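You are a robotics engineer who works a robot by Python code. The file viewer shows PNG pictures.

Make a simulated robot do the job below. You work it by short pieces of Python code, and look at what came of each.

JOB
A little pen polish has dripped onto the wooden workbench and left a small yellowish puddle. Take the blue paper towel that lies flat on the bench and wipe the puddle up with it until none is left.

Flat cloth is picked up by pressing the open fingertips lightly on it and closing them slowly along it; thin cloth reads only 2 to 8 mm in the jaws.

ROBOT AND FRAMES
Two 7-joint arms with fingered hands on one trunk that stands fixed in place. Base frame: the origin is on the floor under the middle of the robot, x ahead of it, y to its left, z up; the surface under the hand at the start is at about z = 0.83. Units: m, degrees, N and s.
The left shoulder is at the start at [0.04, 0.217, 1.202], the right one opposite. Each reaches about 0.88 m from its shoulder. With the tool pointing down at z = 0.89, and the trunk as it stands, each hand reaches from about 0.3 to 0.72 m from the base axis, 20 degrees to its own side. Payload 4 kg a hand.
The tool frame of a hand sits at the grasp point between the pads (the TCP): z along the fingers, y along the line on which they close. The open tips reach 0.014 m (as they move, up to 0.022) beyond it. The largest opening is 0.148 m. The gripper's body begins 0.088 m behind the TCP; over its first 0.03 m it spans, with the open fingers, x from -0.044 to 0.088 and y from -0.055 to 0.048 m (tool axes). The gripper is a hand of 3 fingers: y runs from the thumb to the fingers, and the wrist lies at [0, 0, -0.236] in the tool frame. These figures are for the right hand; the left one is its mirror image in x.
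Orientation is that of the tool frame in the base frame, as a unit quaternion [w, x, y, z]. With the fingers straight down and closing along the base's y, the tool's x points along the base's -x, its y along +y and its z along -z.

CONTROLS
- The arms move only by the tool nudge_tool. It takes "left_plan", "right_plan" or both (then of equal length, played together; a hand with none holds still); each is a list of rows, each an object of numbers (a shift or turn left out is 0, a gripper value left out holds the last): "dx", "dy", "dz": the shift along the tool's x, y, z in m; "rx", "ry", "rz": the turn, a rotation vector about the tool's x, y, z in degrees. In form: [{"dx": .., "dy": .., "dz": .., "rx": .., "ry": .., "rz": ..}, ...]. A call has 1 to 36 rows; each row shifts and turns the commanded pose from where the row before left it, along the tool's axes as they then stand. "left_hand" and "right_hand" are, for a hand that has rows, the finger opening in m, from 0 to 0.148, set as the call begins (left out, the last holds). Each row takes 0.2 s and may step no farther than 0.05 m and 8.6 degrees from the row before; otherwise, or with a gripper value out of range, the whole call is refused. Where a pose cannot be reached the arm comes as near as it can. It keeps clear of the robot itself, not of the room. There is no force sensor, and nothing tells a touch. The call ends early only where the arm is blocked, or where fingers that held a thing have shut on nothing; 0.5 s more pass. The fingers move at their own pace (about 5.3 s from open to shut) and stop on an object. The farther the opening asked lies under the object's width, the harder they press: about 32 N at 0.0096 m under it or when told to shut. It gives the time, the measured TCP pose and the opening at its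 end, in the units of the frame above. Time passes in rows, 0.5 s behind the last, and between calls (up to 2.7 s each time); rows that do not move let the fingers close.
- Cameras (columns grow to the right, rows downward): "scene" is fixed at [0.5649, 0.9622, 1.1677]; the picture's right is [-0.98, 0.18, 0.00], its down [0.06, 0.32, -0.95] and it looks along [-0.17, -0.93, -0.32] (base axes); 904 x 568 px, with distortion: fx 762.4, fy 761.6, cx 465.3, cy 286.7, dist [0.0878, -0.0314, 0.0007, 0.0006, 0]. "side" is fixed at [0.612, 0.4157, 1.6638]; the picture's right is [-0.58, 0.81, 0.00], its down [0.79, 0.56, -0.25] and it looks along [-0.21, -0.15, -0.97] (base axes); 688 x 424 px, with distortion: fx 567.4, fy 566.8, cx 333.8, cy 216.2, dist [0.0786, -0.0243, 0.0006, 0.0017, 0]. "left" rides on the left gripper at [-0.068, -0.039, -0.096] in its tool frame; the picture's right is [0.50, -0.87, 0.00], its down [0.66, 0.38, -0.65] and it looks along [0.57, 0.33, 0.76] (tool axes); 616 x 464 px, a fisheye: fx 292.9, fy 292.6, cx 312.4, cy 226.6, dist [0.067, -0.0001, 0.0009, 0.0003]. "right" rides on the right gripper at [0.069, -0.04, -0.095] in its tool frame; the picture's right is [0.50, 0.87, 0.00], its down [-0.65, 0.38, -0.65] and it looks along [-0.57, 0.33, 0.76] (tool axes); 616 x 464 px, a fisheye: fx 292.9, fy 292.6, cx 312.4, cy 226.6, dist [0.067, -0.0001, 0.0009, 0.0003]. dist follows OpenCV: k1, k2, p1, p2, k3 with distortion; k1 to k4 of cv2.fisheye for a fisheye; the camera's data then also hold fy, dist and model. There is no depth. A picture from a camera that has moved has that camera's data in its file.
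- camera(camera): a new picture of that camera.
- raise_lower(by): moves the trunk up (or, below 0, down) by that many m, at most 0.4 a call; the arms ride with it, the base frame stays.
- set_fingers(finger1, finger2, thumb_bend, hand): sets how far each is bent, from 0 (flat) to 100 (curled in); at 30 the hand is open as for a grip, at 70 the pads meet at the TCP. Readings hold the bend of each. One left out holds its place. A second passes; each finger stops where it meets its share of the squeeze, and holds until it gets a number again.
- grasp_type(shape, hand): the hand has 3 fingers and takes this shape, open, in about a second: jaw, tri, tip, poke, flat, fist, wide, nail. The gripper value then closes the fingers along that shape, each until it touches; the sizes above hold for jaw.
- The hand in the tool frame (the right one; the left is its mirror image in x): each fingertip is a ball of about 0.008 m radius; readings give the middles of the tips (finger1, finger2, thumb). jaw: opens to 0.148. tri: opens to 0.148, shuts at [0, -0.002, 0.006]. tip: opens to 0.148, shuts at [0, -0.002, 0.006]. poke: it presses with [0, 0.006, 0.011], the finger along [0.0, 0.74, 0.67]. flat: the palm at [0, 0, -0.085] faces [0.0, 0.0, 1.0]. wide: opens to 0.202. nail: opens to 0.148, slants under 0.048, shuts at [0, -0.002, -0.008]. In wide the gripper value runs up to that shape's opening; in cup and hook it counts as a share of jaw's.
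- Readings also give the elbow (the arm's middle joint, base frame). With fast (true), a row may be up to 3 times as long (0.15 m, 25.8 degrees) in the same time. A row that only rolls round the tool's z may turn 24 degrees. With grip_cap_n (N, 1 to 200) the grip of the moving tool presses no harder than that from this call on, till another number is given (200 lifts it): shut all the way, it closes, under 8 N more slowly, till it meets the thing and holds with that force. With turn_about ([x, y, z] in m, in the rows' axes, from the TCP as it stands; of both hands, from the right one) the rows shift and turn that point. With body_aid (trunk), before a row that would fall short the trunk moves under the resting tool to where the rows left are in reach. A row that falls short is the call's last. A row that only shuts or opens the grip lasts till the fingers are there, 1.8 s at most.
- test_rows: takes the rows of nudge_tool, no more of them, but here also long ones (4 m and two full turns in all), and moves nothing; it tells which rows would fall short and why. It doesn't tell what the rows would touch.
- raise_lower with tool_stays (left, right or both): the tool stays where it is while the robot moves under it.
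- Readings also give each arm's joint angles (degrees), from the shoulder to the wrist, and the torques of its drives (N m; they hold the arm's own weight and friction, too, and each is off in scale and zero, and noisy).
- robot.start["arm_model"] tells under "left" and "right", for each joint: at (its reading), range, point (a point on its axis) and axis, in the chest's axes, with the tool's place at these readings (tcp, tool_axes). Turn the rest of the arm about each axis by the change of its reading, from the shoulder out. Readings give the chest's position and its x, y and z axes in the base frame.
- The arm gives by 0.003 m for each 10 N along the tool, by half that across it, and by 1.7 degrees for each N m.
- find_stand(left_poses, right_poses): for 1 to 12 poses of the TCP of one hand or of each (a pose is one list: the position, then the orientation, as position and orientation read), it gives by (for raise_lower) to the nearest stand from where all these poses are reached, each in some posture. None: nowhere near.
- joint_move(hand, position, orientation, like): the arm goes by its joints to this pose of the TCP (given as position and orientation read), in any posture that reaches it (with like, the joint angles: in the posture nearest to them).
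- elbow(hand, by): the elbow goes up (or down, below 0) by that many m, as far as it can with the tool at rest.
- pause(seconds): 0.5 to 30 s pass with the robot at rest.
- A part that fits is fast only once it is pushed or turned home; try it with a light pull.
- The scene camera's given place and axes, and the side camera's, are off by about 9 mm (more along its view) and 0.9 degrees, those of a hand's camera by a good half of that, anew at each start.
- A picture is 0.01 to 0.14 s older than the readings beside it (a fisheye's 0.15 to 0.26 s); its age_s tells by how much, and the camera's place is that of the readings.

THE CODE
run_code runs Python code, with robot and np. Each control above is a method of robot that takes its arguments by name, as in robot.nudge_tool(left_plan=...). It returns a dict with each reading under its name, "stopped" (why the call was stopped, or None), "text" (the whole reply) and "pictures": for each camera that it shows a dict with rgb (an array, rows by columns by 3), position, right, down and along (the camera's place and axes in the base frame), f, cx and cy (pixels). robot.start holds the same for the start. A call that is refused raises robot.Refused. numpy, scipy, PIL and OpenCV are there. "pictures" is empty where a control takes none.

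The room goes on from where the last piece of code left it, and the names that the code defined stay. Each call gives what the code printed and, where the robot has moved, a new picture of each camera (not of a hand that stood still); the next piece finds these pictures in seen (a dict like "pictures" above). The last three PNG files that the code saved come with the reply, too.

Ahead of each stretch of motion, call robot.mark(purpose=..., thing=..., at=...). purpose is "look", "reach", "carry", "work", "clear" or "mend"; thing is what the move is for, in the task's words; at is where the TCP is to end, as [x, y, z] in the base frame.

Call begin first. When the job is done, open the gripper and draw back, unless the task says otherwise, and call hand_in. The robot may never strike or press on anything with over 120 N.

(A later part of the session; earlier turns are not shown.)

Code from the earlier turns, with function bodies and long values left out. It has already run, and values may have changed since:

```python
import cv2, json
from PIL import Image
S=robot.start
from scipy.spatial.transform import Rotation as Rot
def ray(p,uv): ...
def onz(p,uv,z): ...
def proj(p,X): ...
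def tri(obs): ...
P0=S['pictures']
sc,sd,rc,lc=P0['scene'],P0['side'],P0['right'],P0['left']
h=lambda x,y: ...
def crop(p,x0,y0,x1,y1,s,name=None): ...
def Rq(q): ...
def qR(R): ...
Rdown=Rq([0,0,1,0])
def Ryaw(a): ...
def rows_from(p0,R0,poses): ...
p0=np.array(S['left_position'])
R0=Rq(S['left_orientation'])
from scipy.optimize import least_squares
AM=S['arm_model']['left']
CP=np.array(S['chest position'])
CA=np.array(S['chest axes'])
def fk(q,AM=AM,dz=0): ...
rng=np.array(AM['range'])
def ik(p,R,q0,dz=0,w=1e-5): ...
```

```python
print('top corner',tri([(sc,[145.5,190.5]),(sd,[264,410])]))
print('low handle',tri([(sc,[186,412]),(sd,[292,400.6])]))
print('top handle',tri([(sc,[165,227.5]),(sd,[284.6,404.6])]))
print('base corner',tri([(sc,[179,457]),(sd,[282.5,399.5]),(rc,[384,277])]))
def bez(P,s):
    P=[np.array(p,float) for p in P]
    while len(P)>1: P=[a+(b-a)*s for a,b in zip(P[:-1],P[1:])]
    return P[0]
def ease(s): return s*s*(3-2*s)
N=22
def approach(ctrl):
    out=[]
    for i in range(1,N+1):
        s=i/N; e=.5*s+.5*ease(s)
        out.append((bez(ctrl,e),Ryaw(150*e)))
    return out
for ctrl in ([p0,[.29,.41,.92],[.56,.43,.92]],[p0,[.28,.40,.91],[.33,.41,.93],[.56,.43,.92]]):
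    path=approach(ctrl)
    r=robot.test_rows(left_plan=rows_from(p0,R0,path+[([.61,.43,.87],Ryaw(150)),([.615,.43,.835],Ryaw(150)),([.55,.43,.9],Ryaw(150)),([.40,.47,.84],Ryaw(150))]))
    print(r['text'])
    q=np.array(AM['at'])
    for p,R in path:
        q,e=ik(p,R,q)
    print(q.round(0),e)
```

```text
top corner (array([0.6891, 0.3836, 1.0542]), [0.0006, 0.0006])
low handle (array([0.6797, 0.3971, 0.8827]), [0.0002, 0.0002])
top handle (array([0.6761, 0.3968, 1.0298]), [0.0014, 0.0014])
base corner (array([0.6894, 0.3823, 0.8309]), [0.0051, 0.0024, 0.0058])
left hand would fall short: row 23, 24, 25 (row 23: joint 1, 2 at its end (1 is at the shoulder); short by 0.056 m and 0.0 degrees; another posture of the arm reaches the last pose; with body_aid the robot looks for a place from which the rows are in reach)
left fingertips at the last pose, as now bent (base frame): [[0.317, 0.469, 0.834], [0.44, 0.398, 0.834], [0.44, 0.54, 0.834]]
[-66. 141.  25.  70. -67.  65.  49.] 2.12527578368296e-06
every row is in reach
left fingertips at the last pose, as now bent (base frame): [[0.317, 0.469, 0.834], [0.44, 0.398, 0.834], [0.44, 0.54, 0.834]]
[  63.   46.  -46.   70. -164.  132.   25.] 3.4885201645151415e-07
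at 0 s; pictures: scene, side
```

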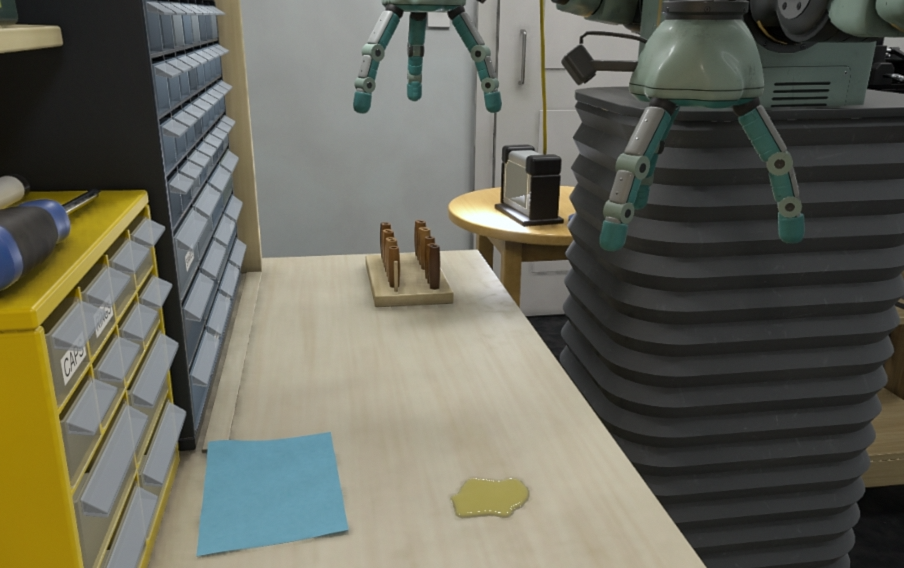

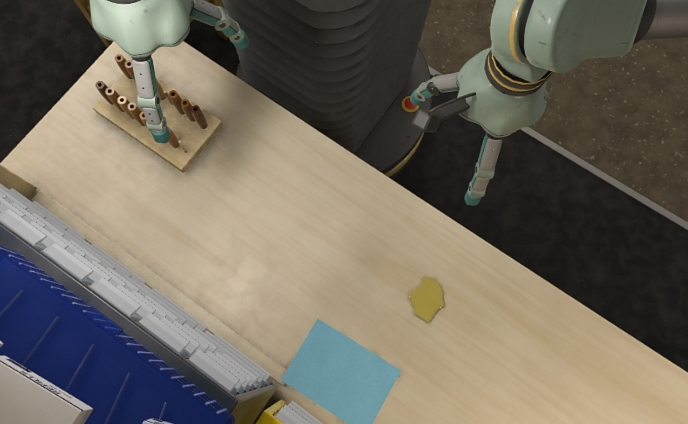

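```python
N=23
path=approach([p0,[.28,.40,.90],[.33,.41,.93],[.58,.43,.895]])
t=robot.test_rows(left_plan=rows_from(p0,R0,path+[([.61,.43,.87],Ryaw(150)),([.615,.43,.835],Ryaw(150)),([.55,.43,.9],Ryaw(150)),([.40,.47,.84],Ryaw(150))]))
print(t['text'])
cmd=[p0.copy(),R0]
log=[]
def show(r):
    print('stopped',r['stopped'],'t',r['t'])
    for k in ('left_position','left_orientation','left_opening','left_bend','left_fingertips','left_joint angles','left_joint torques','left_elbow','chest position'): print(' ',k,r.get(k))
    print('  tips base',Rq(r['left_orientation']).apply(r['left_fingertips'])+r['left_position'],' cmd',cmd[0])
def go(path,**kw):
    r=robot.nudge_tool(left_plan=rows_from(cmd[0],cmd[1],path),**kw)
    cmd[0]=np.array(path[-1][0],float);cmd[1]=path[-1][1]
    log.append(r);show(r);return r
if t['text'].startswith('every'):
    robot.mark(purpose='reach',thing='blue paper towel',at=[.58,.43,.895])
    r=go(path,left_hand=.06)
```

```text
every row is in reach
left fingertips at the last pose, as now bent (base frame): [[0.317, 0.469, 0.834], [0.44, 0.398, 0.834], [0.44, 0.54, 0.834]]
stopped None t 6.0
  left_position [0.5798, 0.4289, 0.8942]
  left_orientation [0.002, 0.965, -0.262, 0.003]
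  left_opening 0.0601
  left_bend [54.0, 54.0, 54.0]
  left_fingertips [[-0.0336, 0.0192, 0.0063], [0.0337, 0.0189, 0.0067], [-0.0004, -0.0385, 0.0059]]
  left_joint angles [70.8, 47.3, -65.1, 64.5, -143.9, 114.2, 35.8]
  left_joint torques [15.0, 6.44, 5.6, 1.51, -0.11, 0.13, 0.02]
  left_elbow [0.2966, 0.4671, 1.1226]
  chest position [0.0057, 0.0024, 1.2002]
  tips base [[0.5411 0.4293 0.8877]
 [0.5993 0.3955 0.8878]
 [0.599  0.4623 0.8882]]  cmd [0.58  0.43  0.895]
at 6 s; pictures: scene, left, side
```

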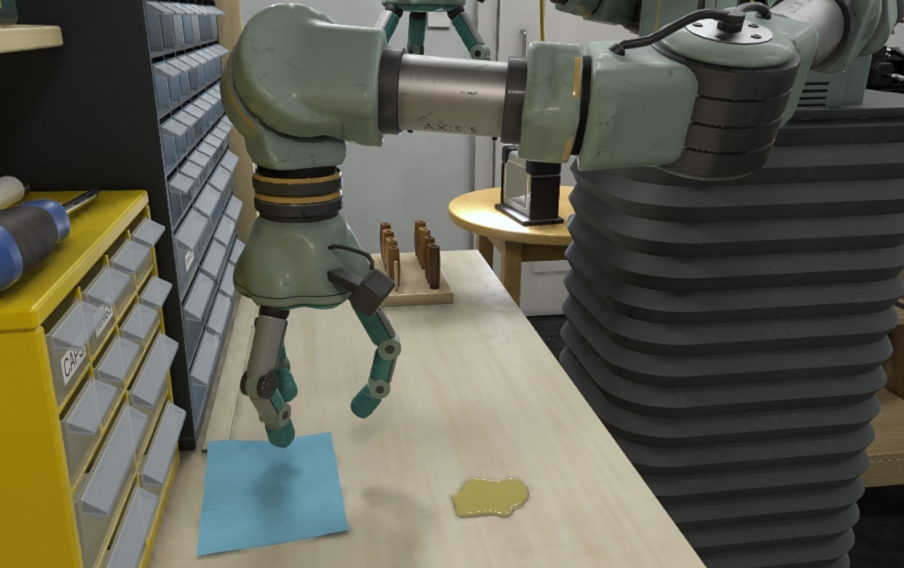

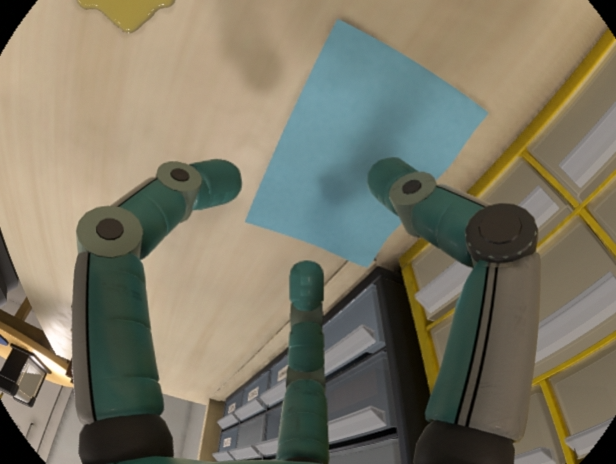

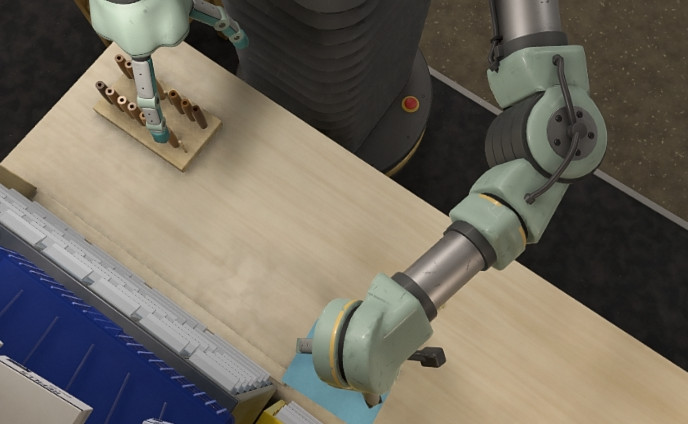

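```python
P1=dict(seen);r1=r
l1=P1['left'];sc1=P1['scene'];sd1=P1['side']
crop(l1,140,0,540,320,4,'a.png')
crop(sc1,200,330,440,470,6,'b.png')
T1=Rq(r['left_orientation']).apply(r['left_fingertips'])+r['left_position']
print(proj(l1,T1),proj(sc1,T1))
for z in (.825,.83,.835): print(onz(l1,[[245,221],[338,17],[488,113],[371,267]],z))
print(onz(sd1,[[313,350],[322,382],[345,392]],1.13))
```

```text
[[228.6772 169.3279]
 [311.6402 264.9588]
 [391.7493 169.6506]] [[368.8464 408.9198]
 [292.4714 395.7758]
 [290.2652 437.3316]]
[[0.5669 0.3513 0.825 ]
 [0.5551 0.5003 0.825 ]
 [0.6622 0.5078 0.825 ]
 [0.681  0.356  0.825 ]]
[[0.5662 0.3558 0.83  ]
 [0.5547 0.5002 0.83  ]
 [0.6586 0.5075 0.83  ]
 [0.6768 0.3603 0.83  ]]
[[0.5654 0.3602 0.835 ]
 [0.5543 0.5001 0.835 ]
 [0.6549 0.5072 0.835 ]
 [0.6726 0.3646 0.835 ]]
[[0.6125 0.3926 1.13  ]
 [0.6302 0.4155 1.13  ]
 [0.6251 0.4372 1.13  ]]
at 6 s; pictures: a.png, b.png
```

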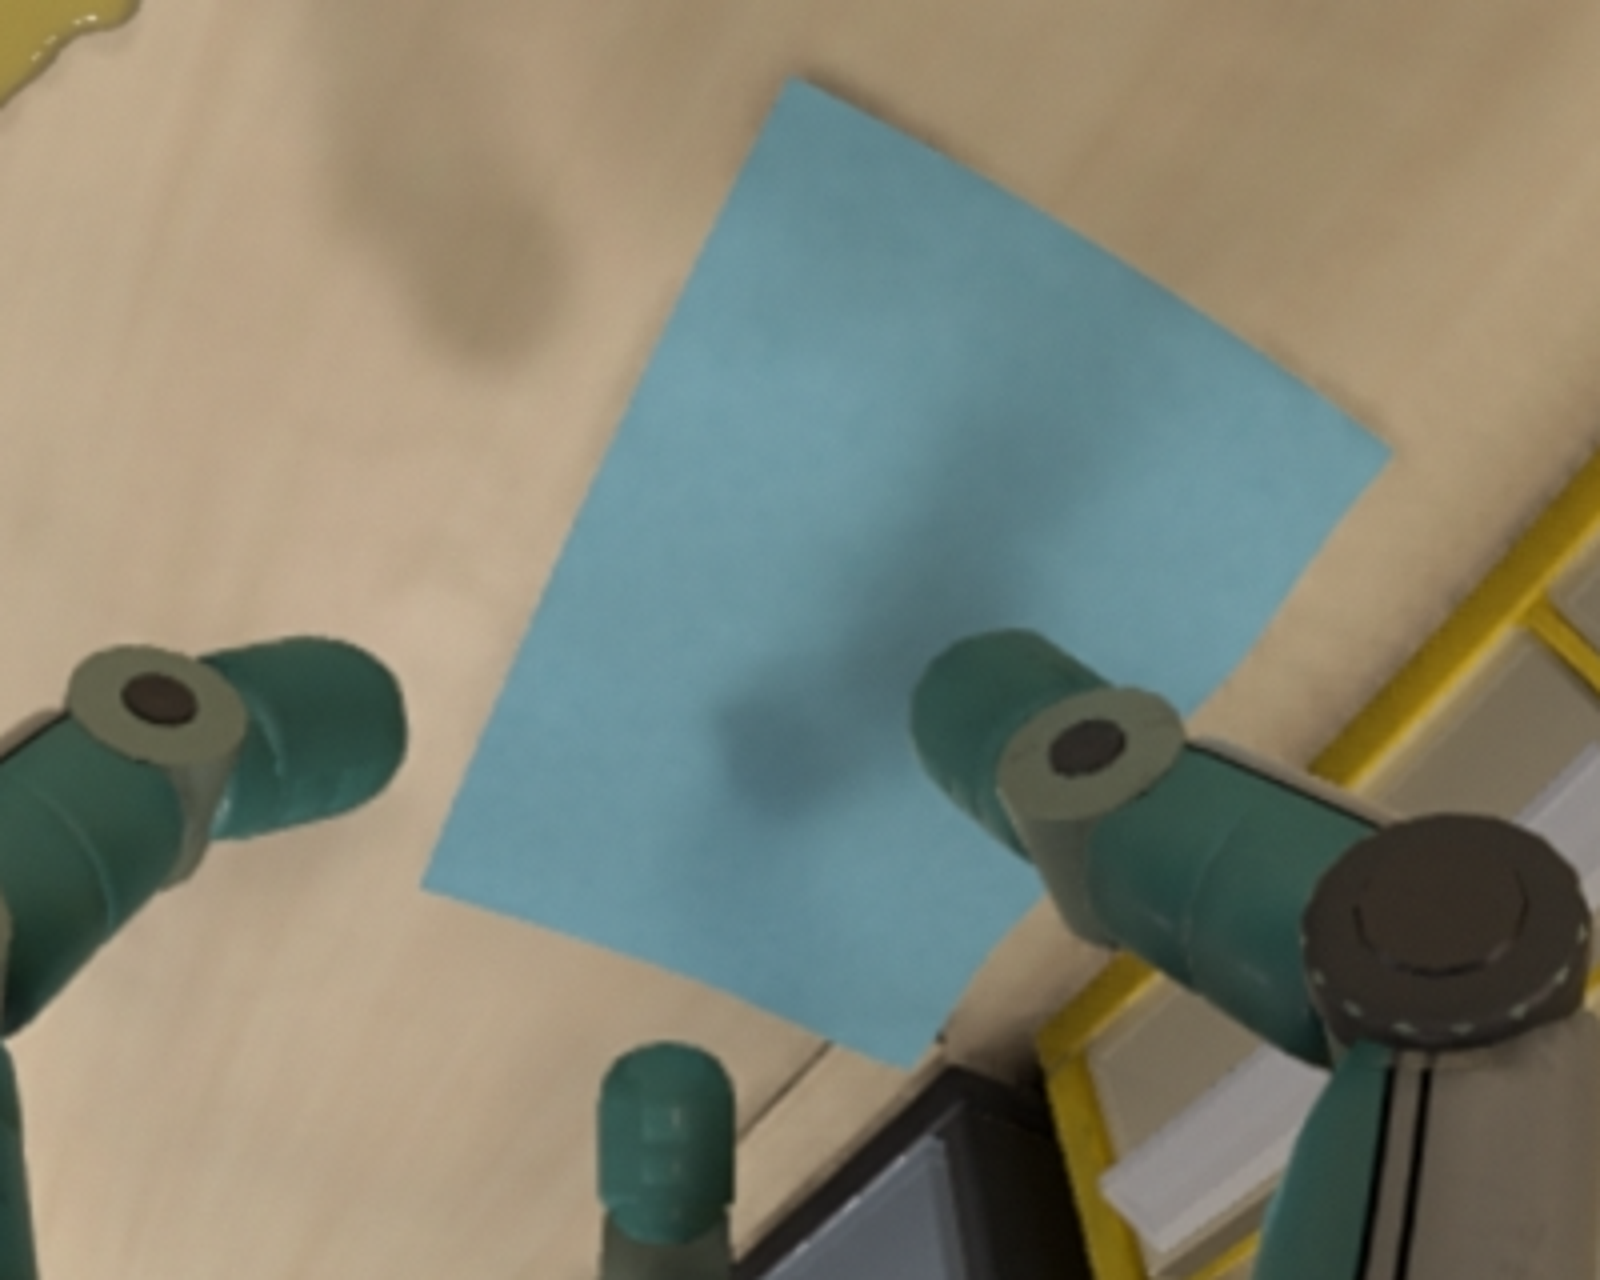

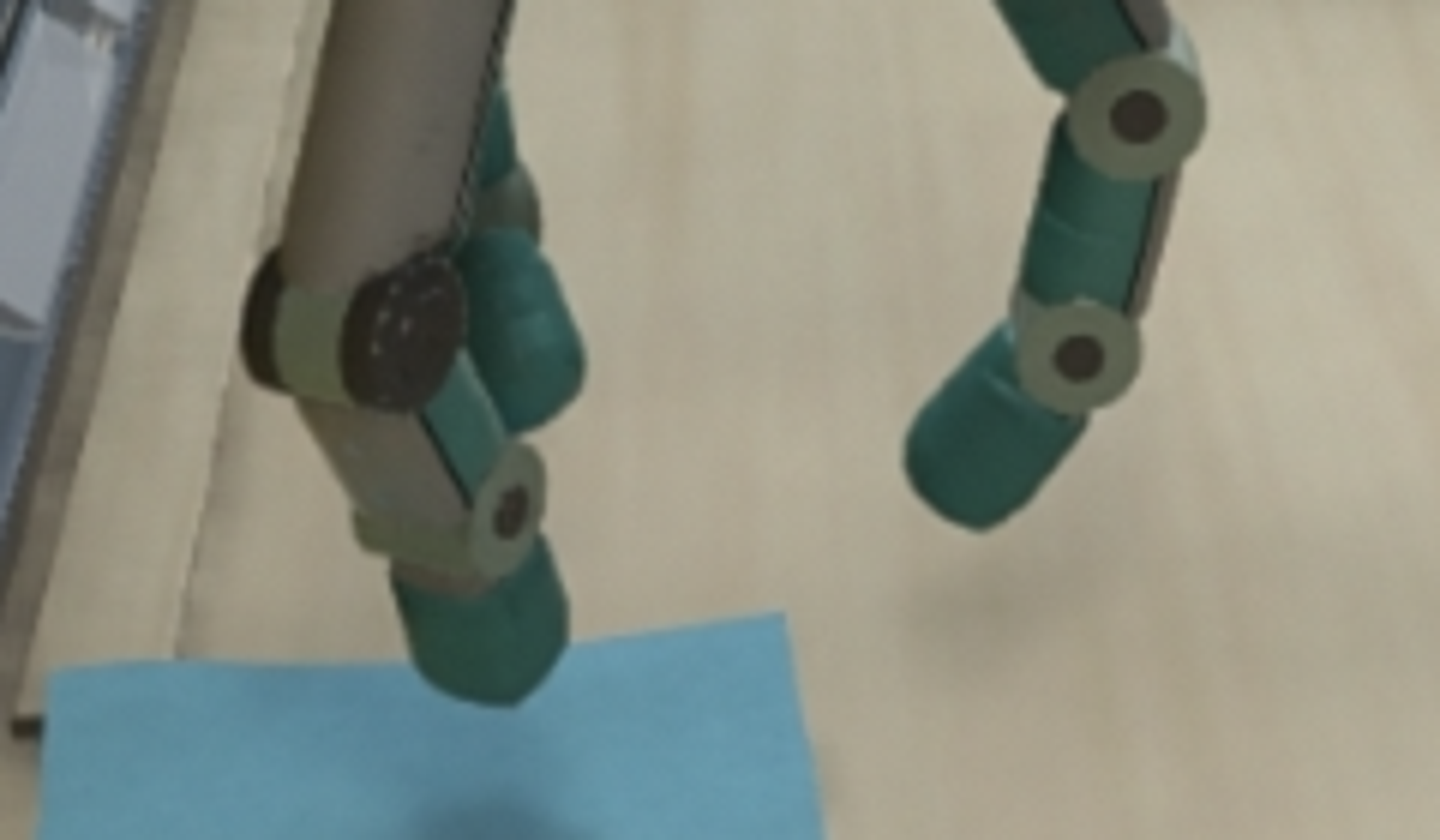

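```python
def adj(p,x):
    B=np.array([p['right'],p['down'],p['along']]).T
    B2=B@Rot.from_rotvec(x[3:]).as_matrix()
    q=dict(p);q['position']=p['position']+B@x[:3];q['right'],q['down'],q['along']=B2.T
    return q
TL=Rq(S['left_orientation']).apply(S['left_fingertips'])+S['left_position']
TR=Rq(S['right_orientation']).apply(S['right_fingertips'])+S['right_position']
cr=lambda x,y,x0,y0,s:[x/s+x0-.5,y/s+y0-.5]
h=lambda x,y:cr(x,y,0,0,2)
known=[(0,sc1,T1,[cr(968,462,200,330,6),cr(528,365,200,330,6),cr(497,638,200,330,6)],1),
(2,l1,T1,[cr(335,725,140,0,4),cr(667,1105,140,0,4),cr(988,705,140,0,4)],2.5),
(0,sc,TL,[h(1225,476),h(1582,462),h(1276,396)],1),(0,sc,TR,[h(986,206),h(723,208),h(828,187)],1),
(1,sd,TL[[0,2]],[h(945,396),h(835,197)],1.2),(1,sd,TR[:2],[h(483,85),h(322,271)],1.2),
(2,lc,TL,[h(245,282),h(617,647),h(980,272)],2.5),(3,rc,TR,[h(968,218),h(608,612),h(238,224)],2.5)]
unk={'A':[(0,sc,cr(632,156,120,380,3)),(1,sd,cr(589,293,200,260,5)),(3,rc,cr(335,106,350,210,5)),(2,l1,cr(421,887,140,0,4))],
'B':[(0,sc,cr(685,450,120,380,3)),(1,sd,cr(1006,551,200,260,5)),(3,rc,cr(595,224,350,210,5)),(2,l1,cr(793,73,140,0,4))],
'C':[(0,sc,cr(265,184,120,380,3)),(1,sd,cr(406,603,200,260,5)),(3,rc,cr(171,299,350,210,5)),(2,l1,cr(912,1072,140,0,4))],
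'D':[(0,sc,cr(230,528,120,380,3)),(3,rc,cr(430,373,350,210,5)),(2,l1,cr(1393,453,140,0,4))],
'pud':[(0,sc,cr(992,354,120,380,3)),(1,sd,cr(1072,272,200,260,5))]}
X0=np.array([tri([(p,u) for _,p,u in v])[0] for v in unk.values()])
def res(x):
    c=x[:24].reshape(4,6);X=x[24:].reshape(-1,3);o=[]
    for i,p,T,u,s in known:o+=list(((proj(adj(p,c[i]),T)-u)/s).ravel())
    for Xi,v in zip(X,unk.values()):
        for i,p,u in v:o+=list((proj(adj(p,c[i]),Xi)-u).ravel()/.7)
    o+=list((c/np.array([[.007]*3+[.012]*3]*2+[[.004]*3+[.007]*3]*2)).ravel())
    return o
s=least_squares(res,np.r_[np.zeros(24),X0.ravel()],x_scale=.01)
CAL=s.x[:24].reshape(4,6);XX=s.x[24:].reshape(-1,3)
print(CAL,XX,np.round(s.fun,1),XX[:4].mean(0))
CI={'scene':0,'side':1,'left':2,'right':3}
def cal(P,k): return adj(P[k],CAL[CI[k]])
def ymask(rgb):
    hsv=cv2.cvtColor(rgb,cv2.COLOR_RGB2HSV)
    return ((hsv[...,0]>20)&(hsv[...,0]<36)&(hsv[...,1]>105)).astype(np.uint8)
for k,box in (('scene',(430,460,550,540)),('side',(390,260,460,335))):
    m=np.zeros(P0[k]['rgb'].shape[:2],np.uint8);m[box[1]:box[3],box[0]:box[2]]=1
    c=max(cv2.findContours(ymask(P0[k]['rgb'])*m,0,1)[0],key=len).reshape(-1,2)
    W=onz(cal(P0,k),c,.828);print(k,W.min(0),W.max(0),W.mean(0))
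PUD=W
print('top handle',tri([(cal(P0,'scene'),[165,227.5]),(cal(P0,'side'),[284.6,404.6])]),onz(cal(P1,'side'),[[313,350],[322,382],[345,392]],1.13))
```

```text
[[ 0.0021 -0.008  -0.001  -0.0146  0.0046 -0.0102]
 [ 0.0039  0.0004 -0.0078  0.0047  0.0065  0.003 ]
 [ 0.0027 -0.0026  0.0025  0.0097 -0.      0.0044]
 [ 0.0039  0.008   0.0048 -0.0017  0.0088  0.0033]] [[0.5664 0.3641 0.8311]
 [0.5563 0.5027 0.8321]
 [0.6655 0.3721 0.8374]
 [0.6561 0.5099 0.8315]
 [0.4792 0.4757 0.8301]] [ 0.8  0.1 -1.9  2.1  0.5 -1.  -1.2 -1.2  0.2 -0.9  0.1  0.6  0.7  0.4
 -0.3 -0.6  0.1 -0.5 -0.8  0.3 -0.1  0.8  1.2 -0.2  0.4 -0.7  1.3  0.2
 -1.1  0.1  0.5  0.4 -0.1  0.9 -0.5  0.7  0.8  1.5 -0.2  1.1 -0.3 -0.1
  0.1 -0.3 -0.2 -0.5 -0.2  0.1 -0.1 -0.2 -0.1 -0.5  0.5  0.1 -0.1  0.2
  0.8 -0.3  0.3  0.3 -0.  -0.3 -0.4 -0.2  0.2 -0.1  0.2 -0.4 -0.2 -0.2
 -0.4  0.4 -0.2 -0.4 -0.1  0.   0.1 -0.1  0.3 -1.1 -0.1 -1.2  0.4 -0.8
  0.6  0.1 -1.1  0.4  0.5  0.2  0.7 -0.6  0.6  1.4 -0.   0.6  1.   2.
  1.2 -0.2  1.3  0.5] [0.6111 0.4372 0.833 ]
scene [0.4201 0.453  0.828 ] [0.4767 0.4994 0.828 ] [0.4499 0.4778 0.828 ]
side [0.4187 0.4541 0.828 ] [0.4795 0.505  0.828 ] [0.4499 0.4796 0.828 ]
top handle (array([0.6716, 0.4019, 1.0285]), [0.001, 0.001]) [[0.6082 0.3978 1.13  ]
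 [0.6263 0.421  1.13  ]
 [0.6212 0.443  1.13  ]]
at 6 s; pictures: none, as the robot has not moved
```

```python
RW=Ryaw(150)
def curve(ctrl,n,R=None):
    return [(bez(ctrl,.3*(i/n)+.7*ease(i/n)),R or RW) for i in range(1,n+1)]
def curve(ctrl,n): return [(bez(ctrl,.3*(i/n)+.7*ease(i/n)),RW) for i in range(1,n+1)]
robot.mark(purpose='reach',thing='blue paper towel',at=[.610,.438,.844])
r=go(curve([cmd[0],[.610,.438,.885],[.610,.438,.865],[.610,.438,.848]],9),left_hand=.054)
```

```text
stopped None t 8.6
  left_position [0.6099, 0.4362, 0.8476]
  left_orientation [0.0, 0.966, -0.258, 0.001]
  left_opening 0.0539
  left_bend [55.0, 55.0, 56.0]
  left_fingertips [[-0.0297, 0.0179, 0.0058], [0.0302, 0.0173, 0.0056], [0.0001, -0.0353, 0.0069]]
  left_joint angles [69.6, 39.3, -64.7, 46.7, -143.2, 105.9, 30.9]
  left_joint torques [16.24, 5.98, 4.31, 1.48, -0.1, 0.04, -0.02]
  left_elbow [0.3262, 0.4276, 1.1088]
  chest position [0.0059, 0.0023, 1.2002]
  tips base [[0.5752 0.4355 0.8417]
 [0.6275 0.4061 0.842 ]
 [0.6276 0.4667 0.8407]]  cmd [0.61  0.438 0.848]
at 9 s; pictures: scene, left, side
```

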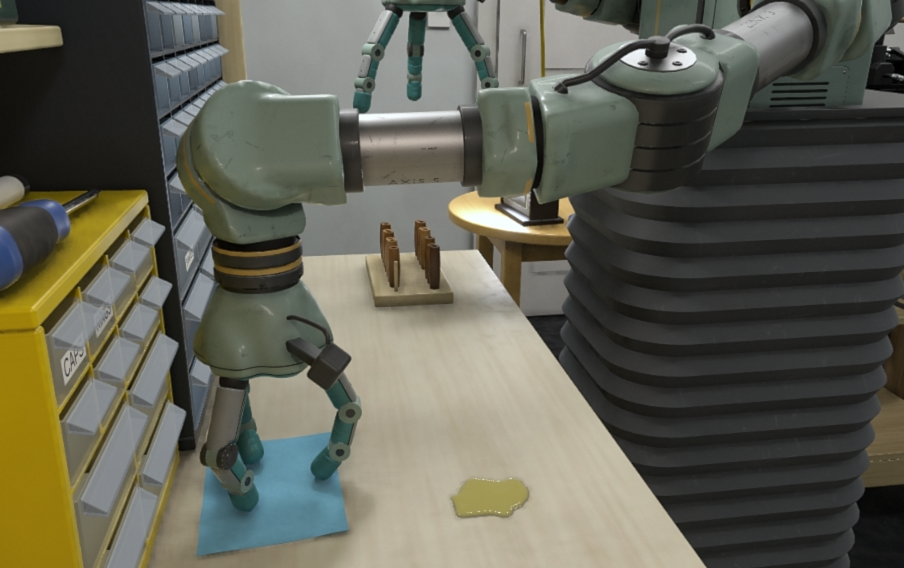

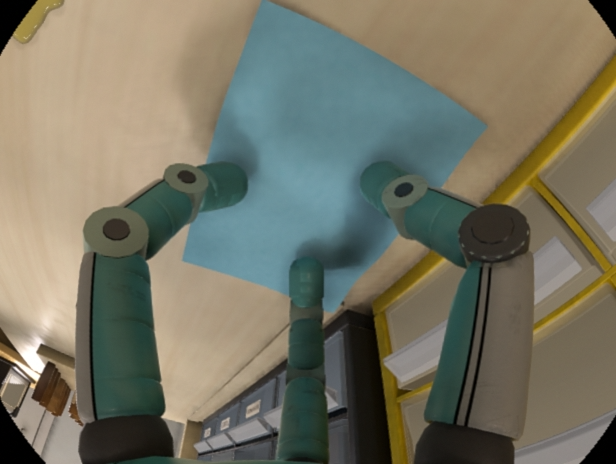

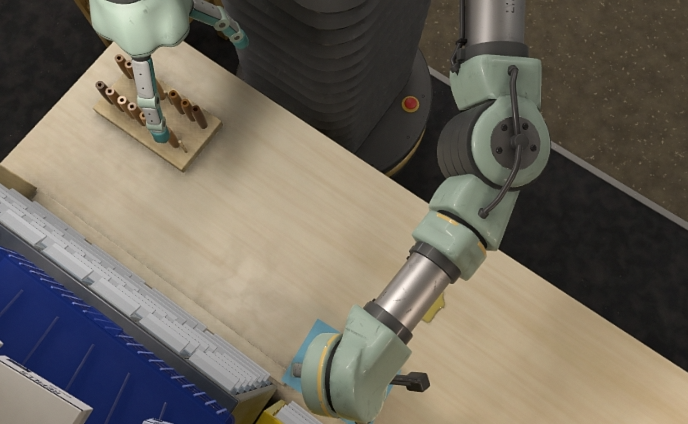

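```python
P2=dict(seen)
def line(p,n): return [(cmd[0]+(np.array(p)-cmd[0])*i/n,RW) for i in range(1,n+1)]
r=go(line([.610,.438,.843],2))
```

```text
stopped None t 9.4
  left_position [0.6092, 0.4366, 0.8466]
  left_orientation [0.001, 0.966, -0.258, 0.001]
  left_opening 0.0538
  left_bend [55.0, 55.0, 56.0]
  left_fingertips [[-0.0297, 0.0179, 0.0058], [0.0302, 0.0173, 0.0056], [0.0001, -0.0353, 0.0069]]
  left_joint angles [69.3, 39.2, -64.6, 46.5, -143.1, 105.5, 30.9]
  left_joint torques [14.37, 5.11, 3.81, 1.0, -0.07, -0.11, -0.05]
  left_elbow [0.3241, 0.4281, 1.1086]
  chest position [0.0054, 0.002, 1.2003]
  tips base [[0.5745 0.4359 0.8408]
 [0.6268 0.4065 0.8411]
 [0.6269 0.4671 0.8397]]  cmd [0.61  0.438 0.843]
at 9 s; pictures: scene, side
```

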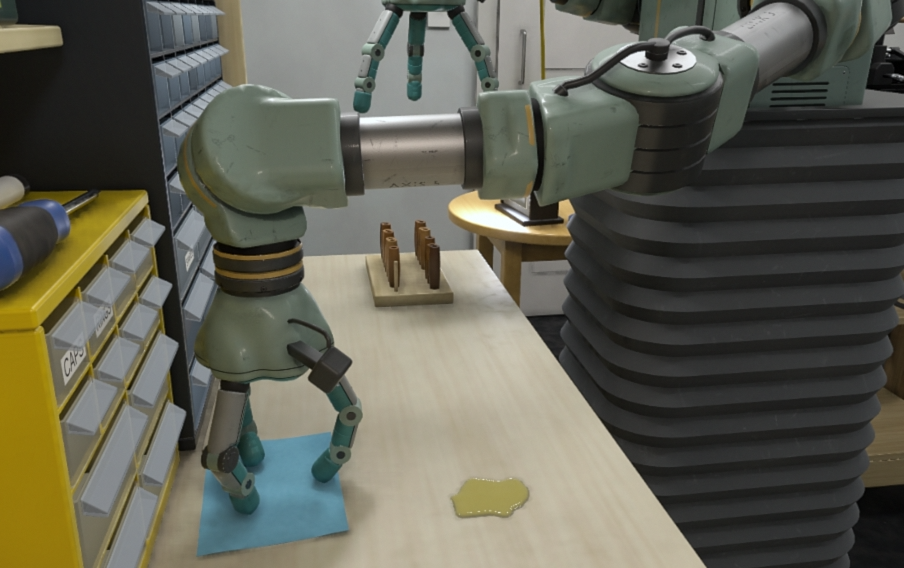

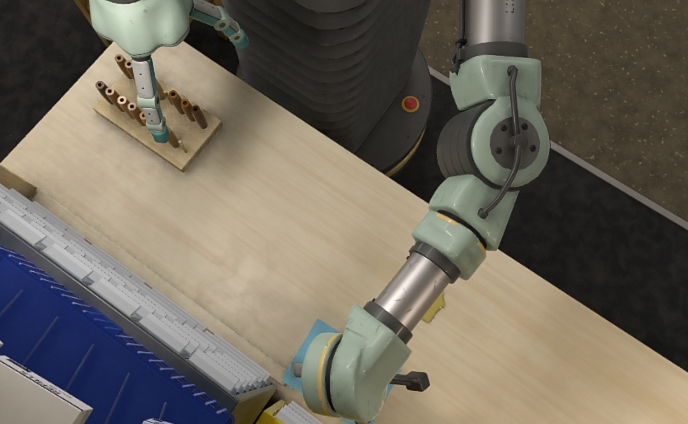

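```python
r=go(line([.610,.438,.842],10),left_hand=0.0)
c=robot.camera(camera='left');Image.fromarray(c['pictures']['left']['rgb']).resize((1232,928),Image.BICUBIC).save('a.png')
c=robot.camera(camera='scene');crop(c['pictures']['scene'],160,380,420,568,5,'b.png')
```

```text
stopped None t 13.9
  left_position [0.6095, 0.4367, 0.847]
  left_orientation [-0.002, 0.966, -0.257, 0.002]
  left_opening 0.0
  left_bend [69.0, 69.0, 70.0]
  left_fingertips [[-0.0071, 0.0053, 0.006], [0.0075, 0.0059, 0.0061], [-0.0001, -0.0062, 0.007]]
  left_joint angles [69.3, 39.4, -64.5, 46.9, -143.2, 105.3, 31.2]
  left_joint torques [12.76, 5.81, 3.24, 1.26, 0.12, 0.4, 0.0]
  left_elbow [0.3241, 0.4281, 1.1086]
  chest position [0.0054, 0.0019, 1.2003]
  tips base [[0.6007 0.4356 0.841 ]
 [0.6131 0.4279 0.8409]
 [0.6125 0.4421 0.84  ]]  cmd [0.61  0.438 0.842]
at 14 s; pictures: scene, left, side, a.png, b.png
```

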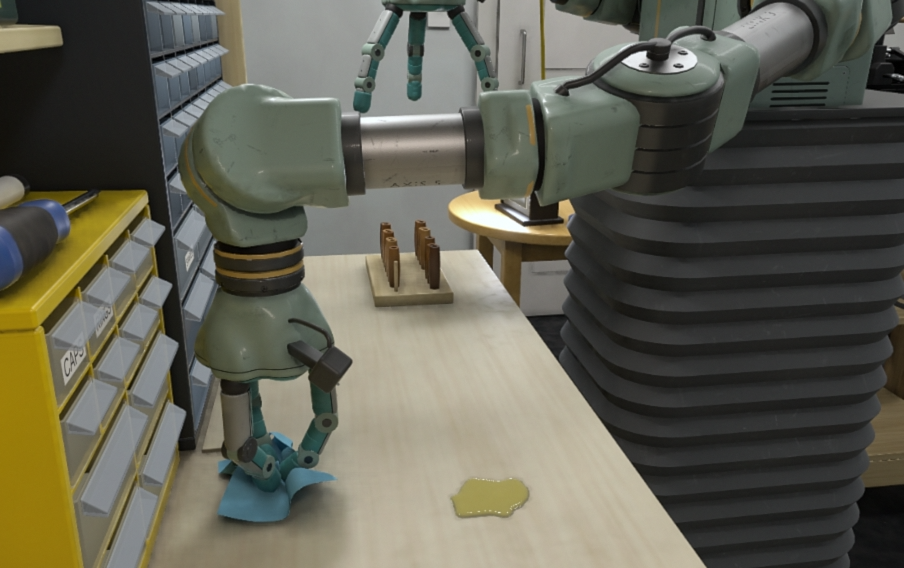

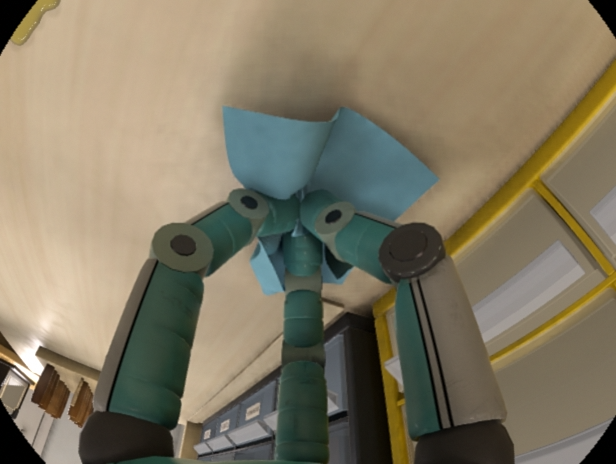

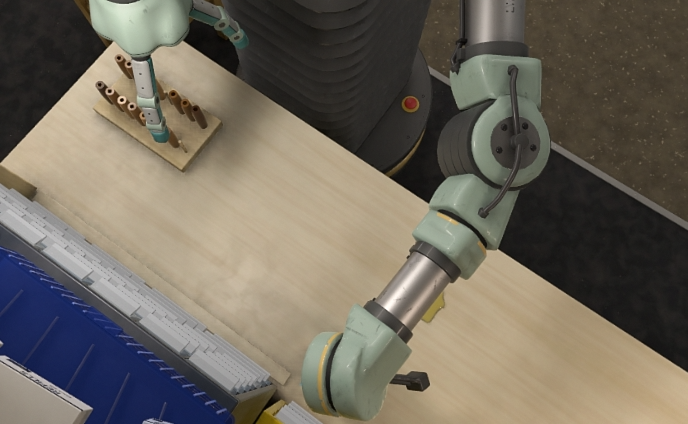

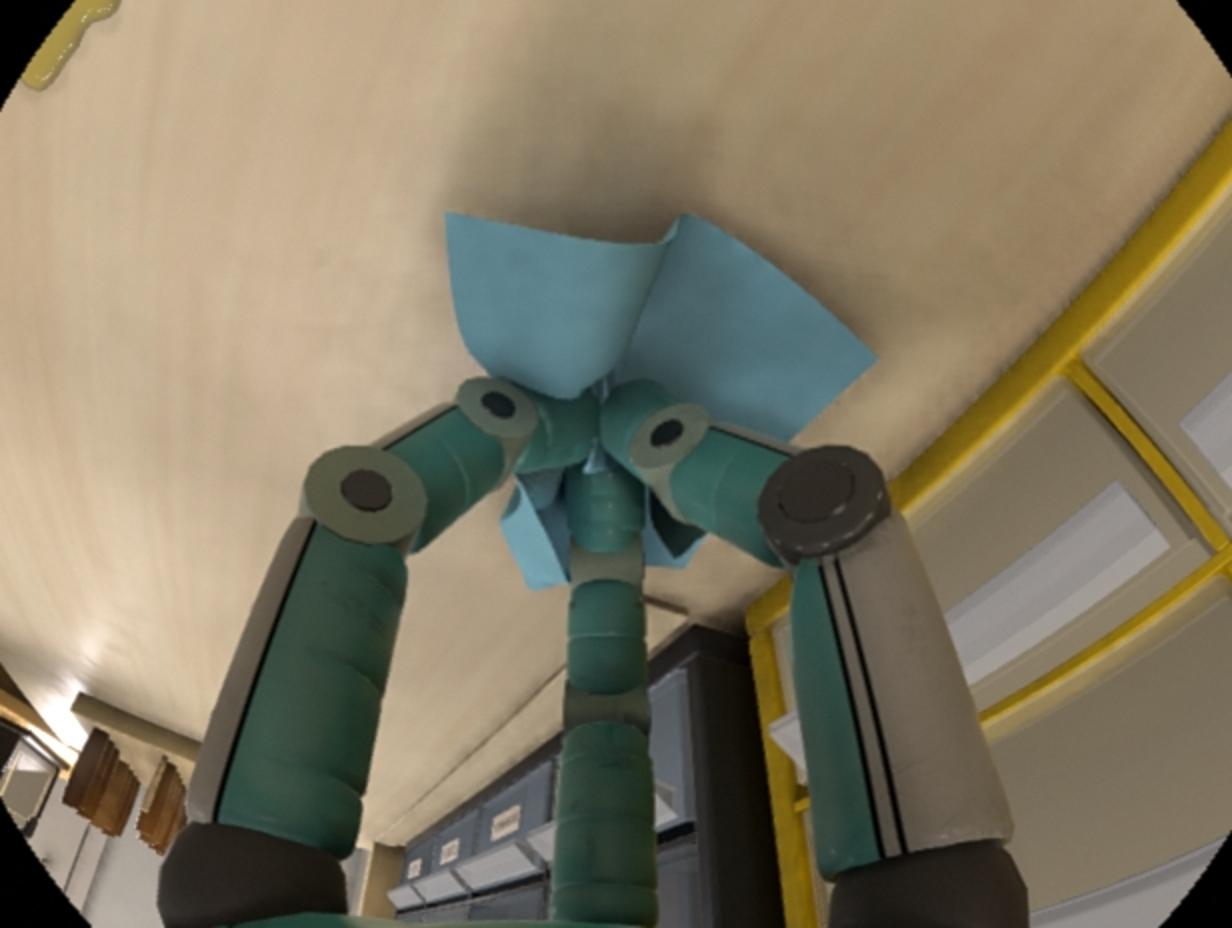

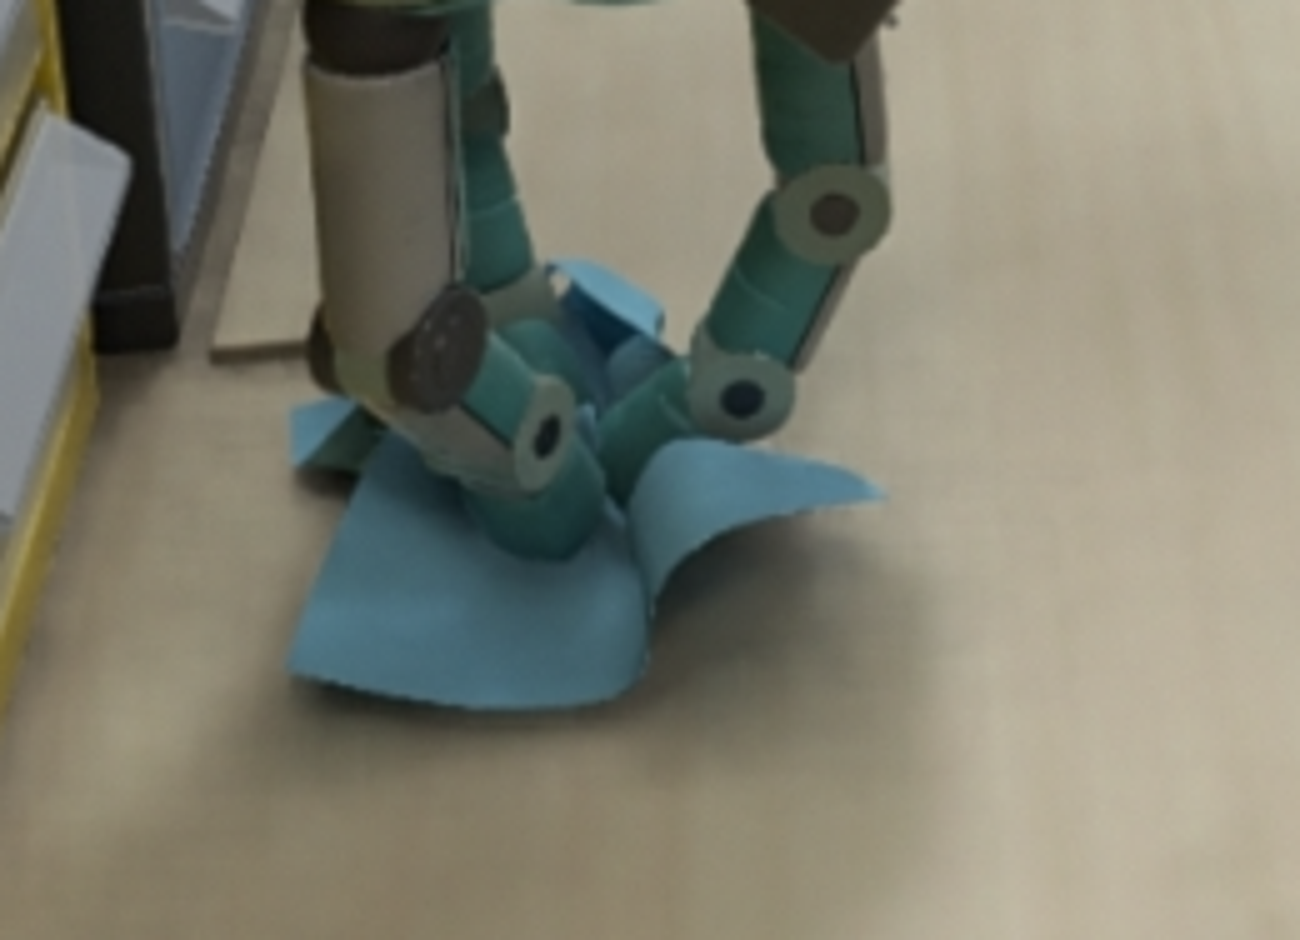

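```python
robot.mark(purpose='carry',thing='blue paper towel',at=[.505,.47,.872])
r=go(curve([cmd[0],[.608,.438,.89],[.57,.45,.89],[.505,.47,.872]],12))
def look(box=(330,400,610,568),s=5):
    global PL
    PL={k:robot.camera(camera=k)['pictures'][k] for k in ('left','scene','side')}
    crop(PL['left'],110,20,500,360,3,'a.png');crop(PL['scene'],*box,s,'b.png')
look((300,370,580,540))
```

```text
stopped None t 16.9
  left_position [0.5038, 0.4691, 0.8726]
  left_orientation [-0.001, 0.966, -0.257, 0.001]
  left_opening 0.0
  left_bend [70.0, 69.0, 70.0]
  left_fingertips [[-0.0071, 0.0053, 0.006], [0.0075, 0.0059, 0.0061], [-0.0001, -0.0062, 0.007]]
  left_joint angles [61.6, 60.7, -62.3, 81.6, -139.3, 109.6, 42.3]
  left_joint torques [11.54, 9.29, 6.71, 1.34, -0.01, -0.06, 0.02]
  left_elbow [0.2241, 0.5191, 1.1205]
  chest position [0.0052, 0.0028, 1.2002]
  tips base [[0.495  0.468  0.8666]
 [0.5074 0.4603 0.8665]
 [0.5068 0.4745 0.8656]]  cmd [0.505 0.47  0.872]
at 17 s; pictures: scene, left, side, a.png, b.png
```

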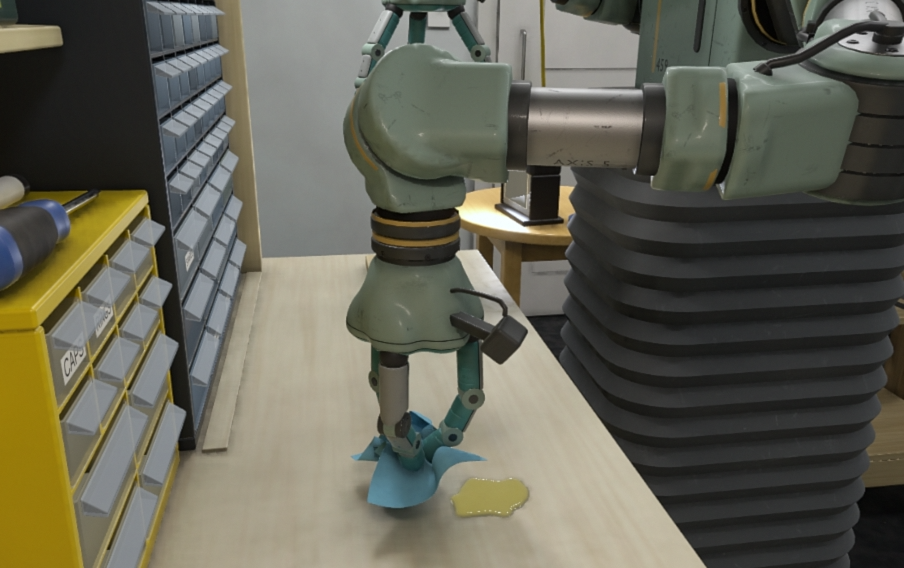

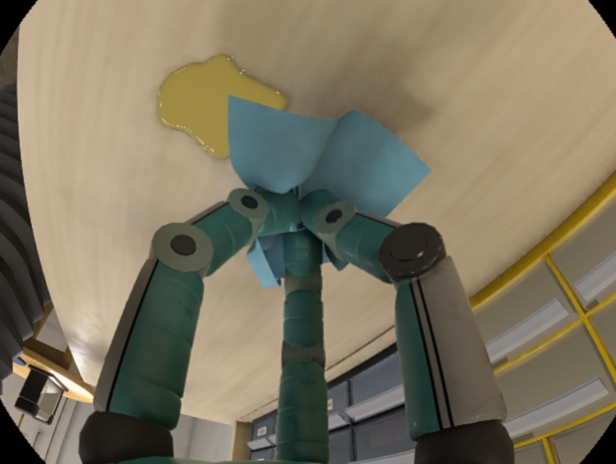

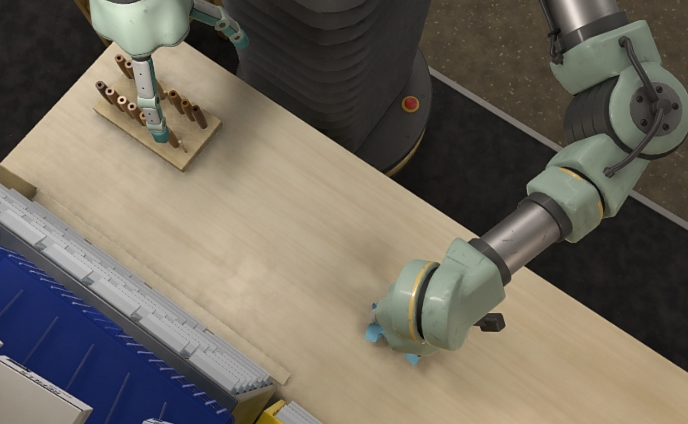

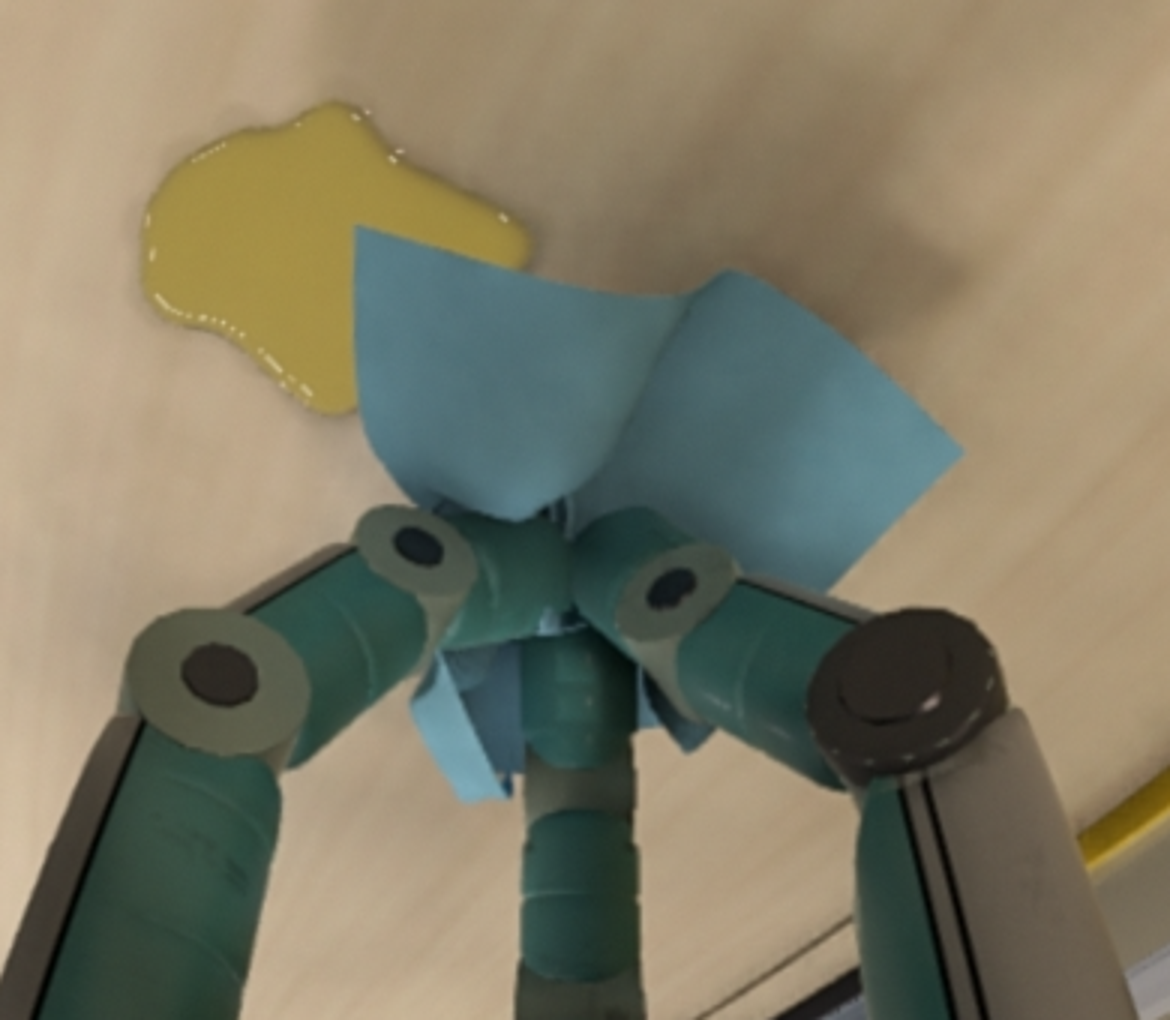

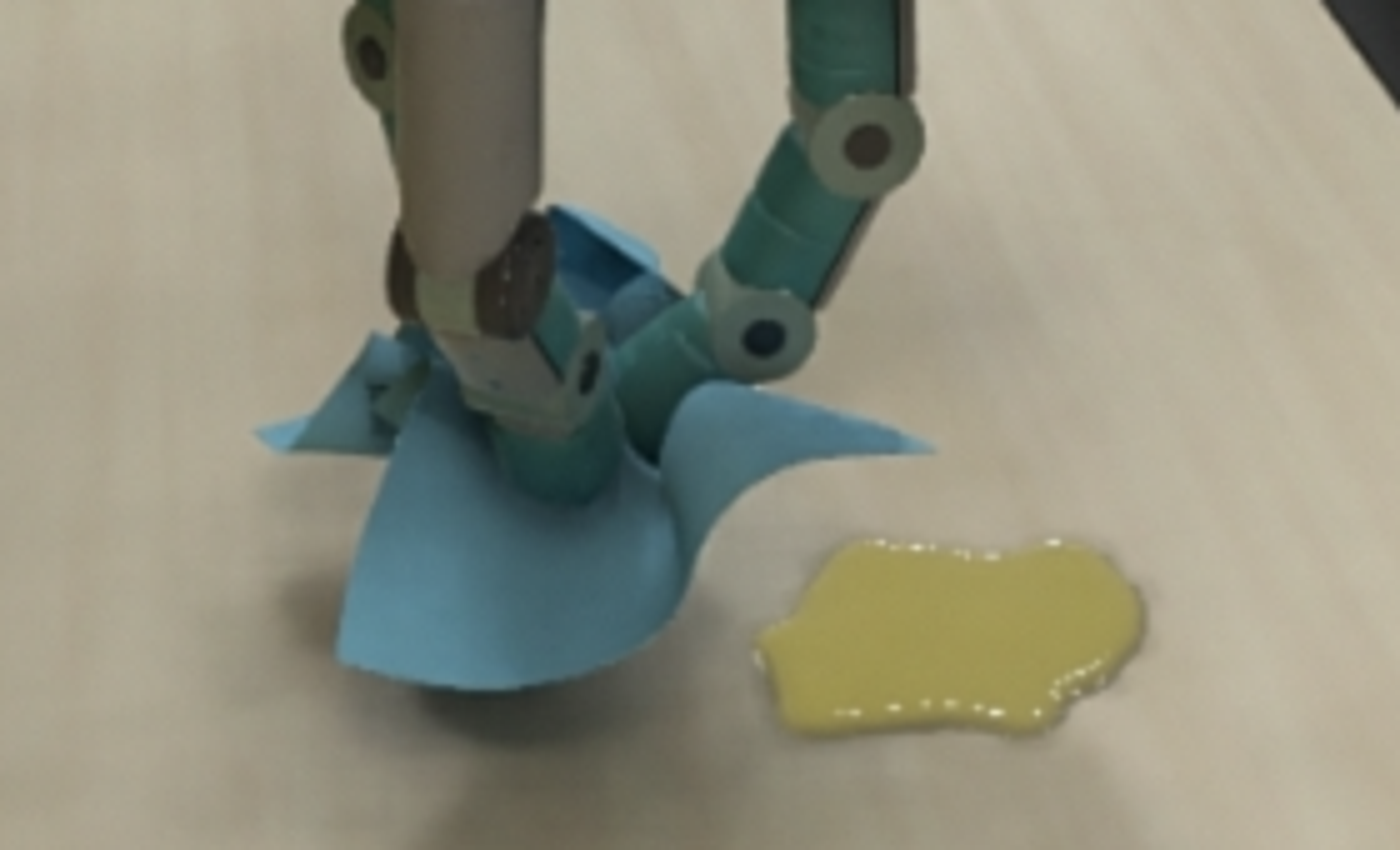

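```python
Pc=dict(PL)
print(onz(cal(PL,'left'),[[157,103],[221,54],[287,102],[220,157]],.829))
robot.mark(purpose='work',thing='puddle of pen polish',at=[.405,.468,.844])
path=curve([cmd[0],[.497,.468,.86],[.492,.468,.844]],5)+[(np.array([x,.468,.844]),RW) for x in np.linspace(.492,.405,21)[1:]]
r=go(path)
look((400,400,680,568))
```

```text
[[0.4198 0.4699 0.829 ]
 [0.4411 0.5049 0.829 ]
 [0.4775 0.4983 0.829 ]
 [0.4599 0.4562 0.829 ]]
stopped None t 22.3
  left_position [0.4036, 0.4666, 0.8464]
  left_orientation [-0.001, 0.966, -0.258, 0.003]
  left_opening 0.0
  left_bend [70.0, 69.0, 70.0]
  left_fingertips [[-0.0071, 0.0053, 0.006], [0.0075, 0.0059, 0.0061], [-0.0001, -0.0062, 0.007]]
  left_joint angles [45.9, 74.2, -57.3, 103.4, -133.8, 98.8, 56.6]
  left_joint torques [5.52, 12.98, 4.93, 1.01, 0.22, 0.43, 0.02]
  left_elbow [0.1407, 0.563, 1.1279]
  chest position [0.0055, 0.0022, 1.2008]
  tips base [[0.3948 0.4655 0.8403]
 [0.4072 0.4577 0.8403]
 [0.4066 0.472  0.8394]]  cmd [0.405 0.468 0.844]
at 22 s; pictures: scene, left, side, a.png, b.png
```

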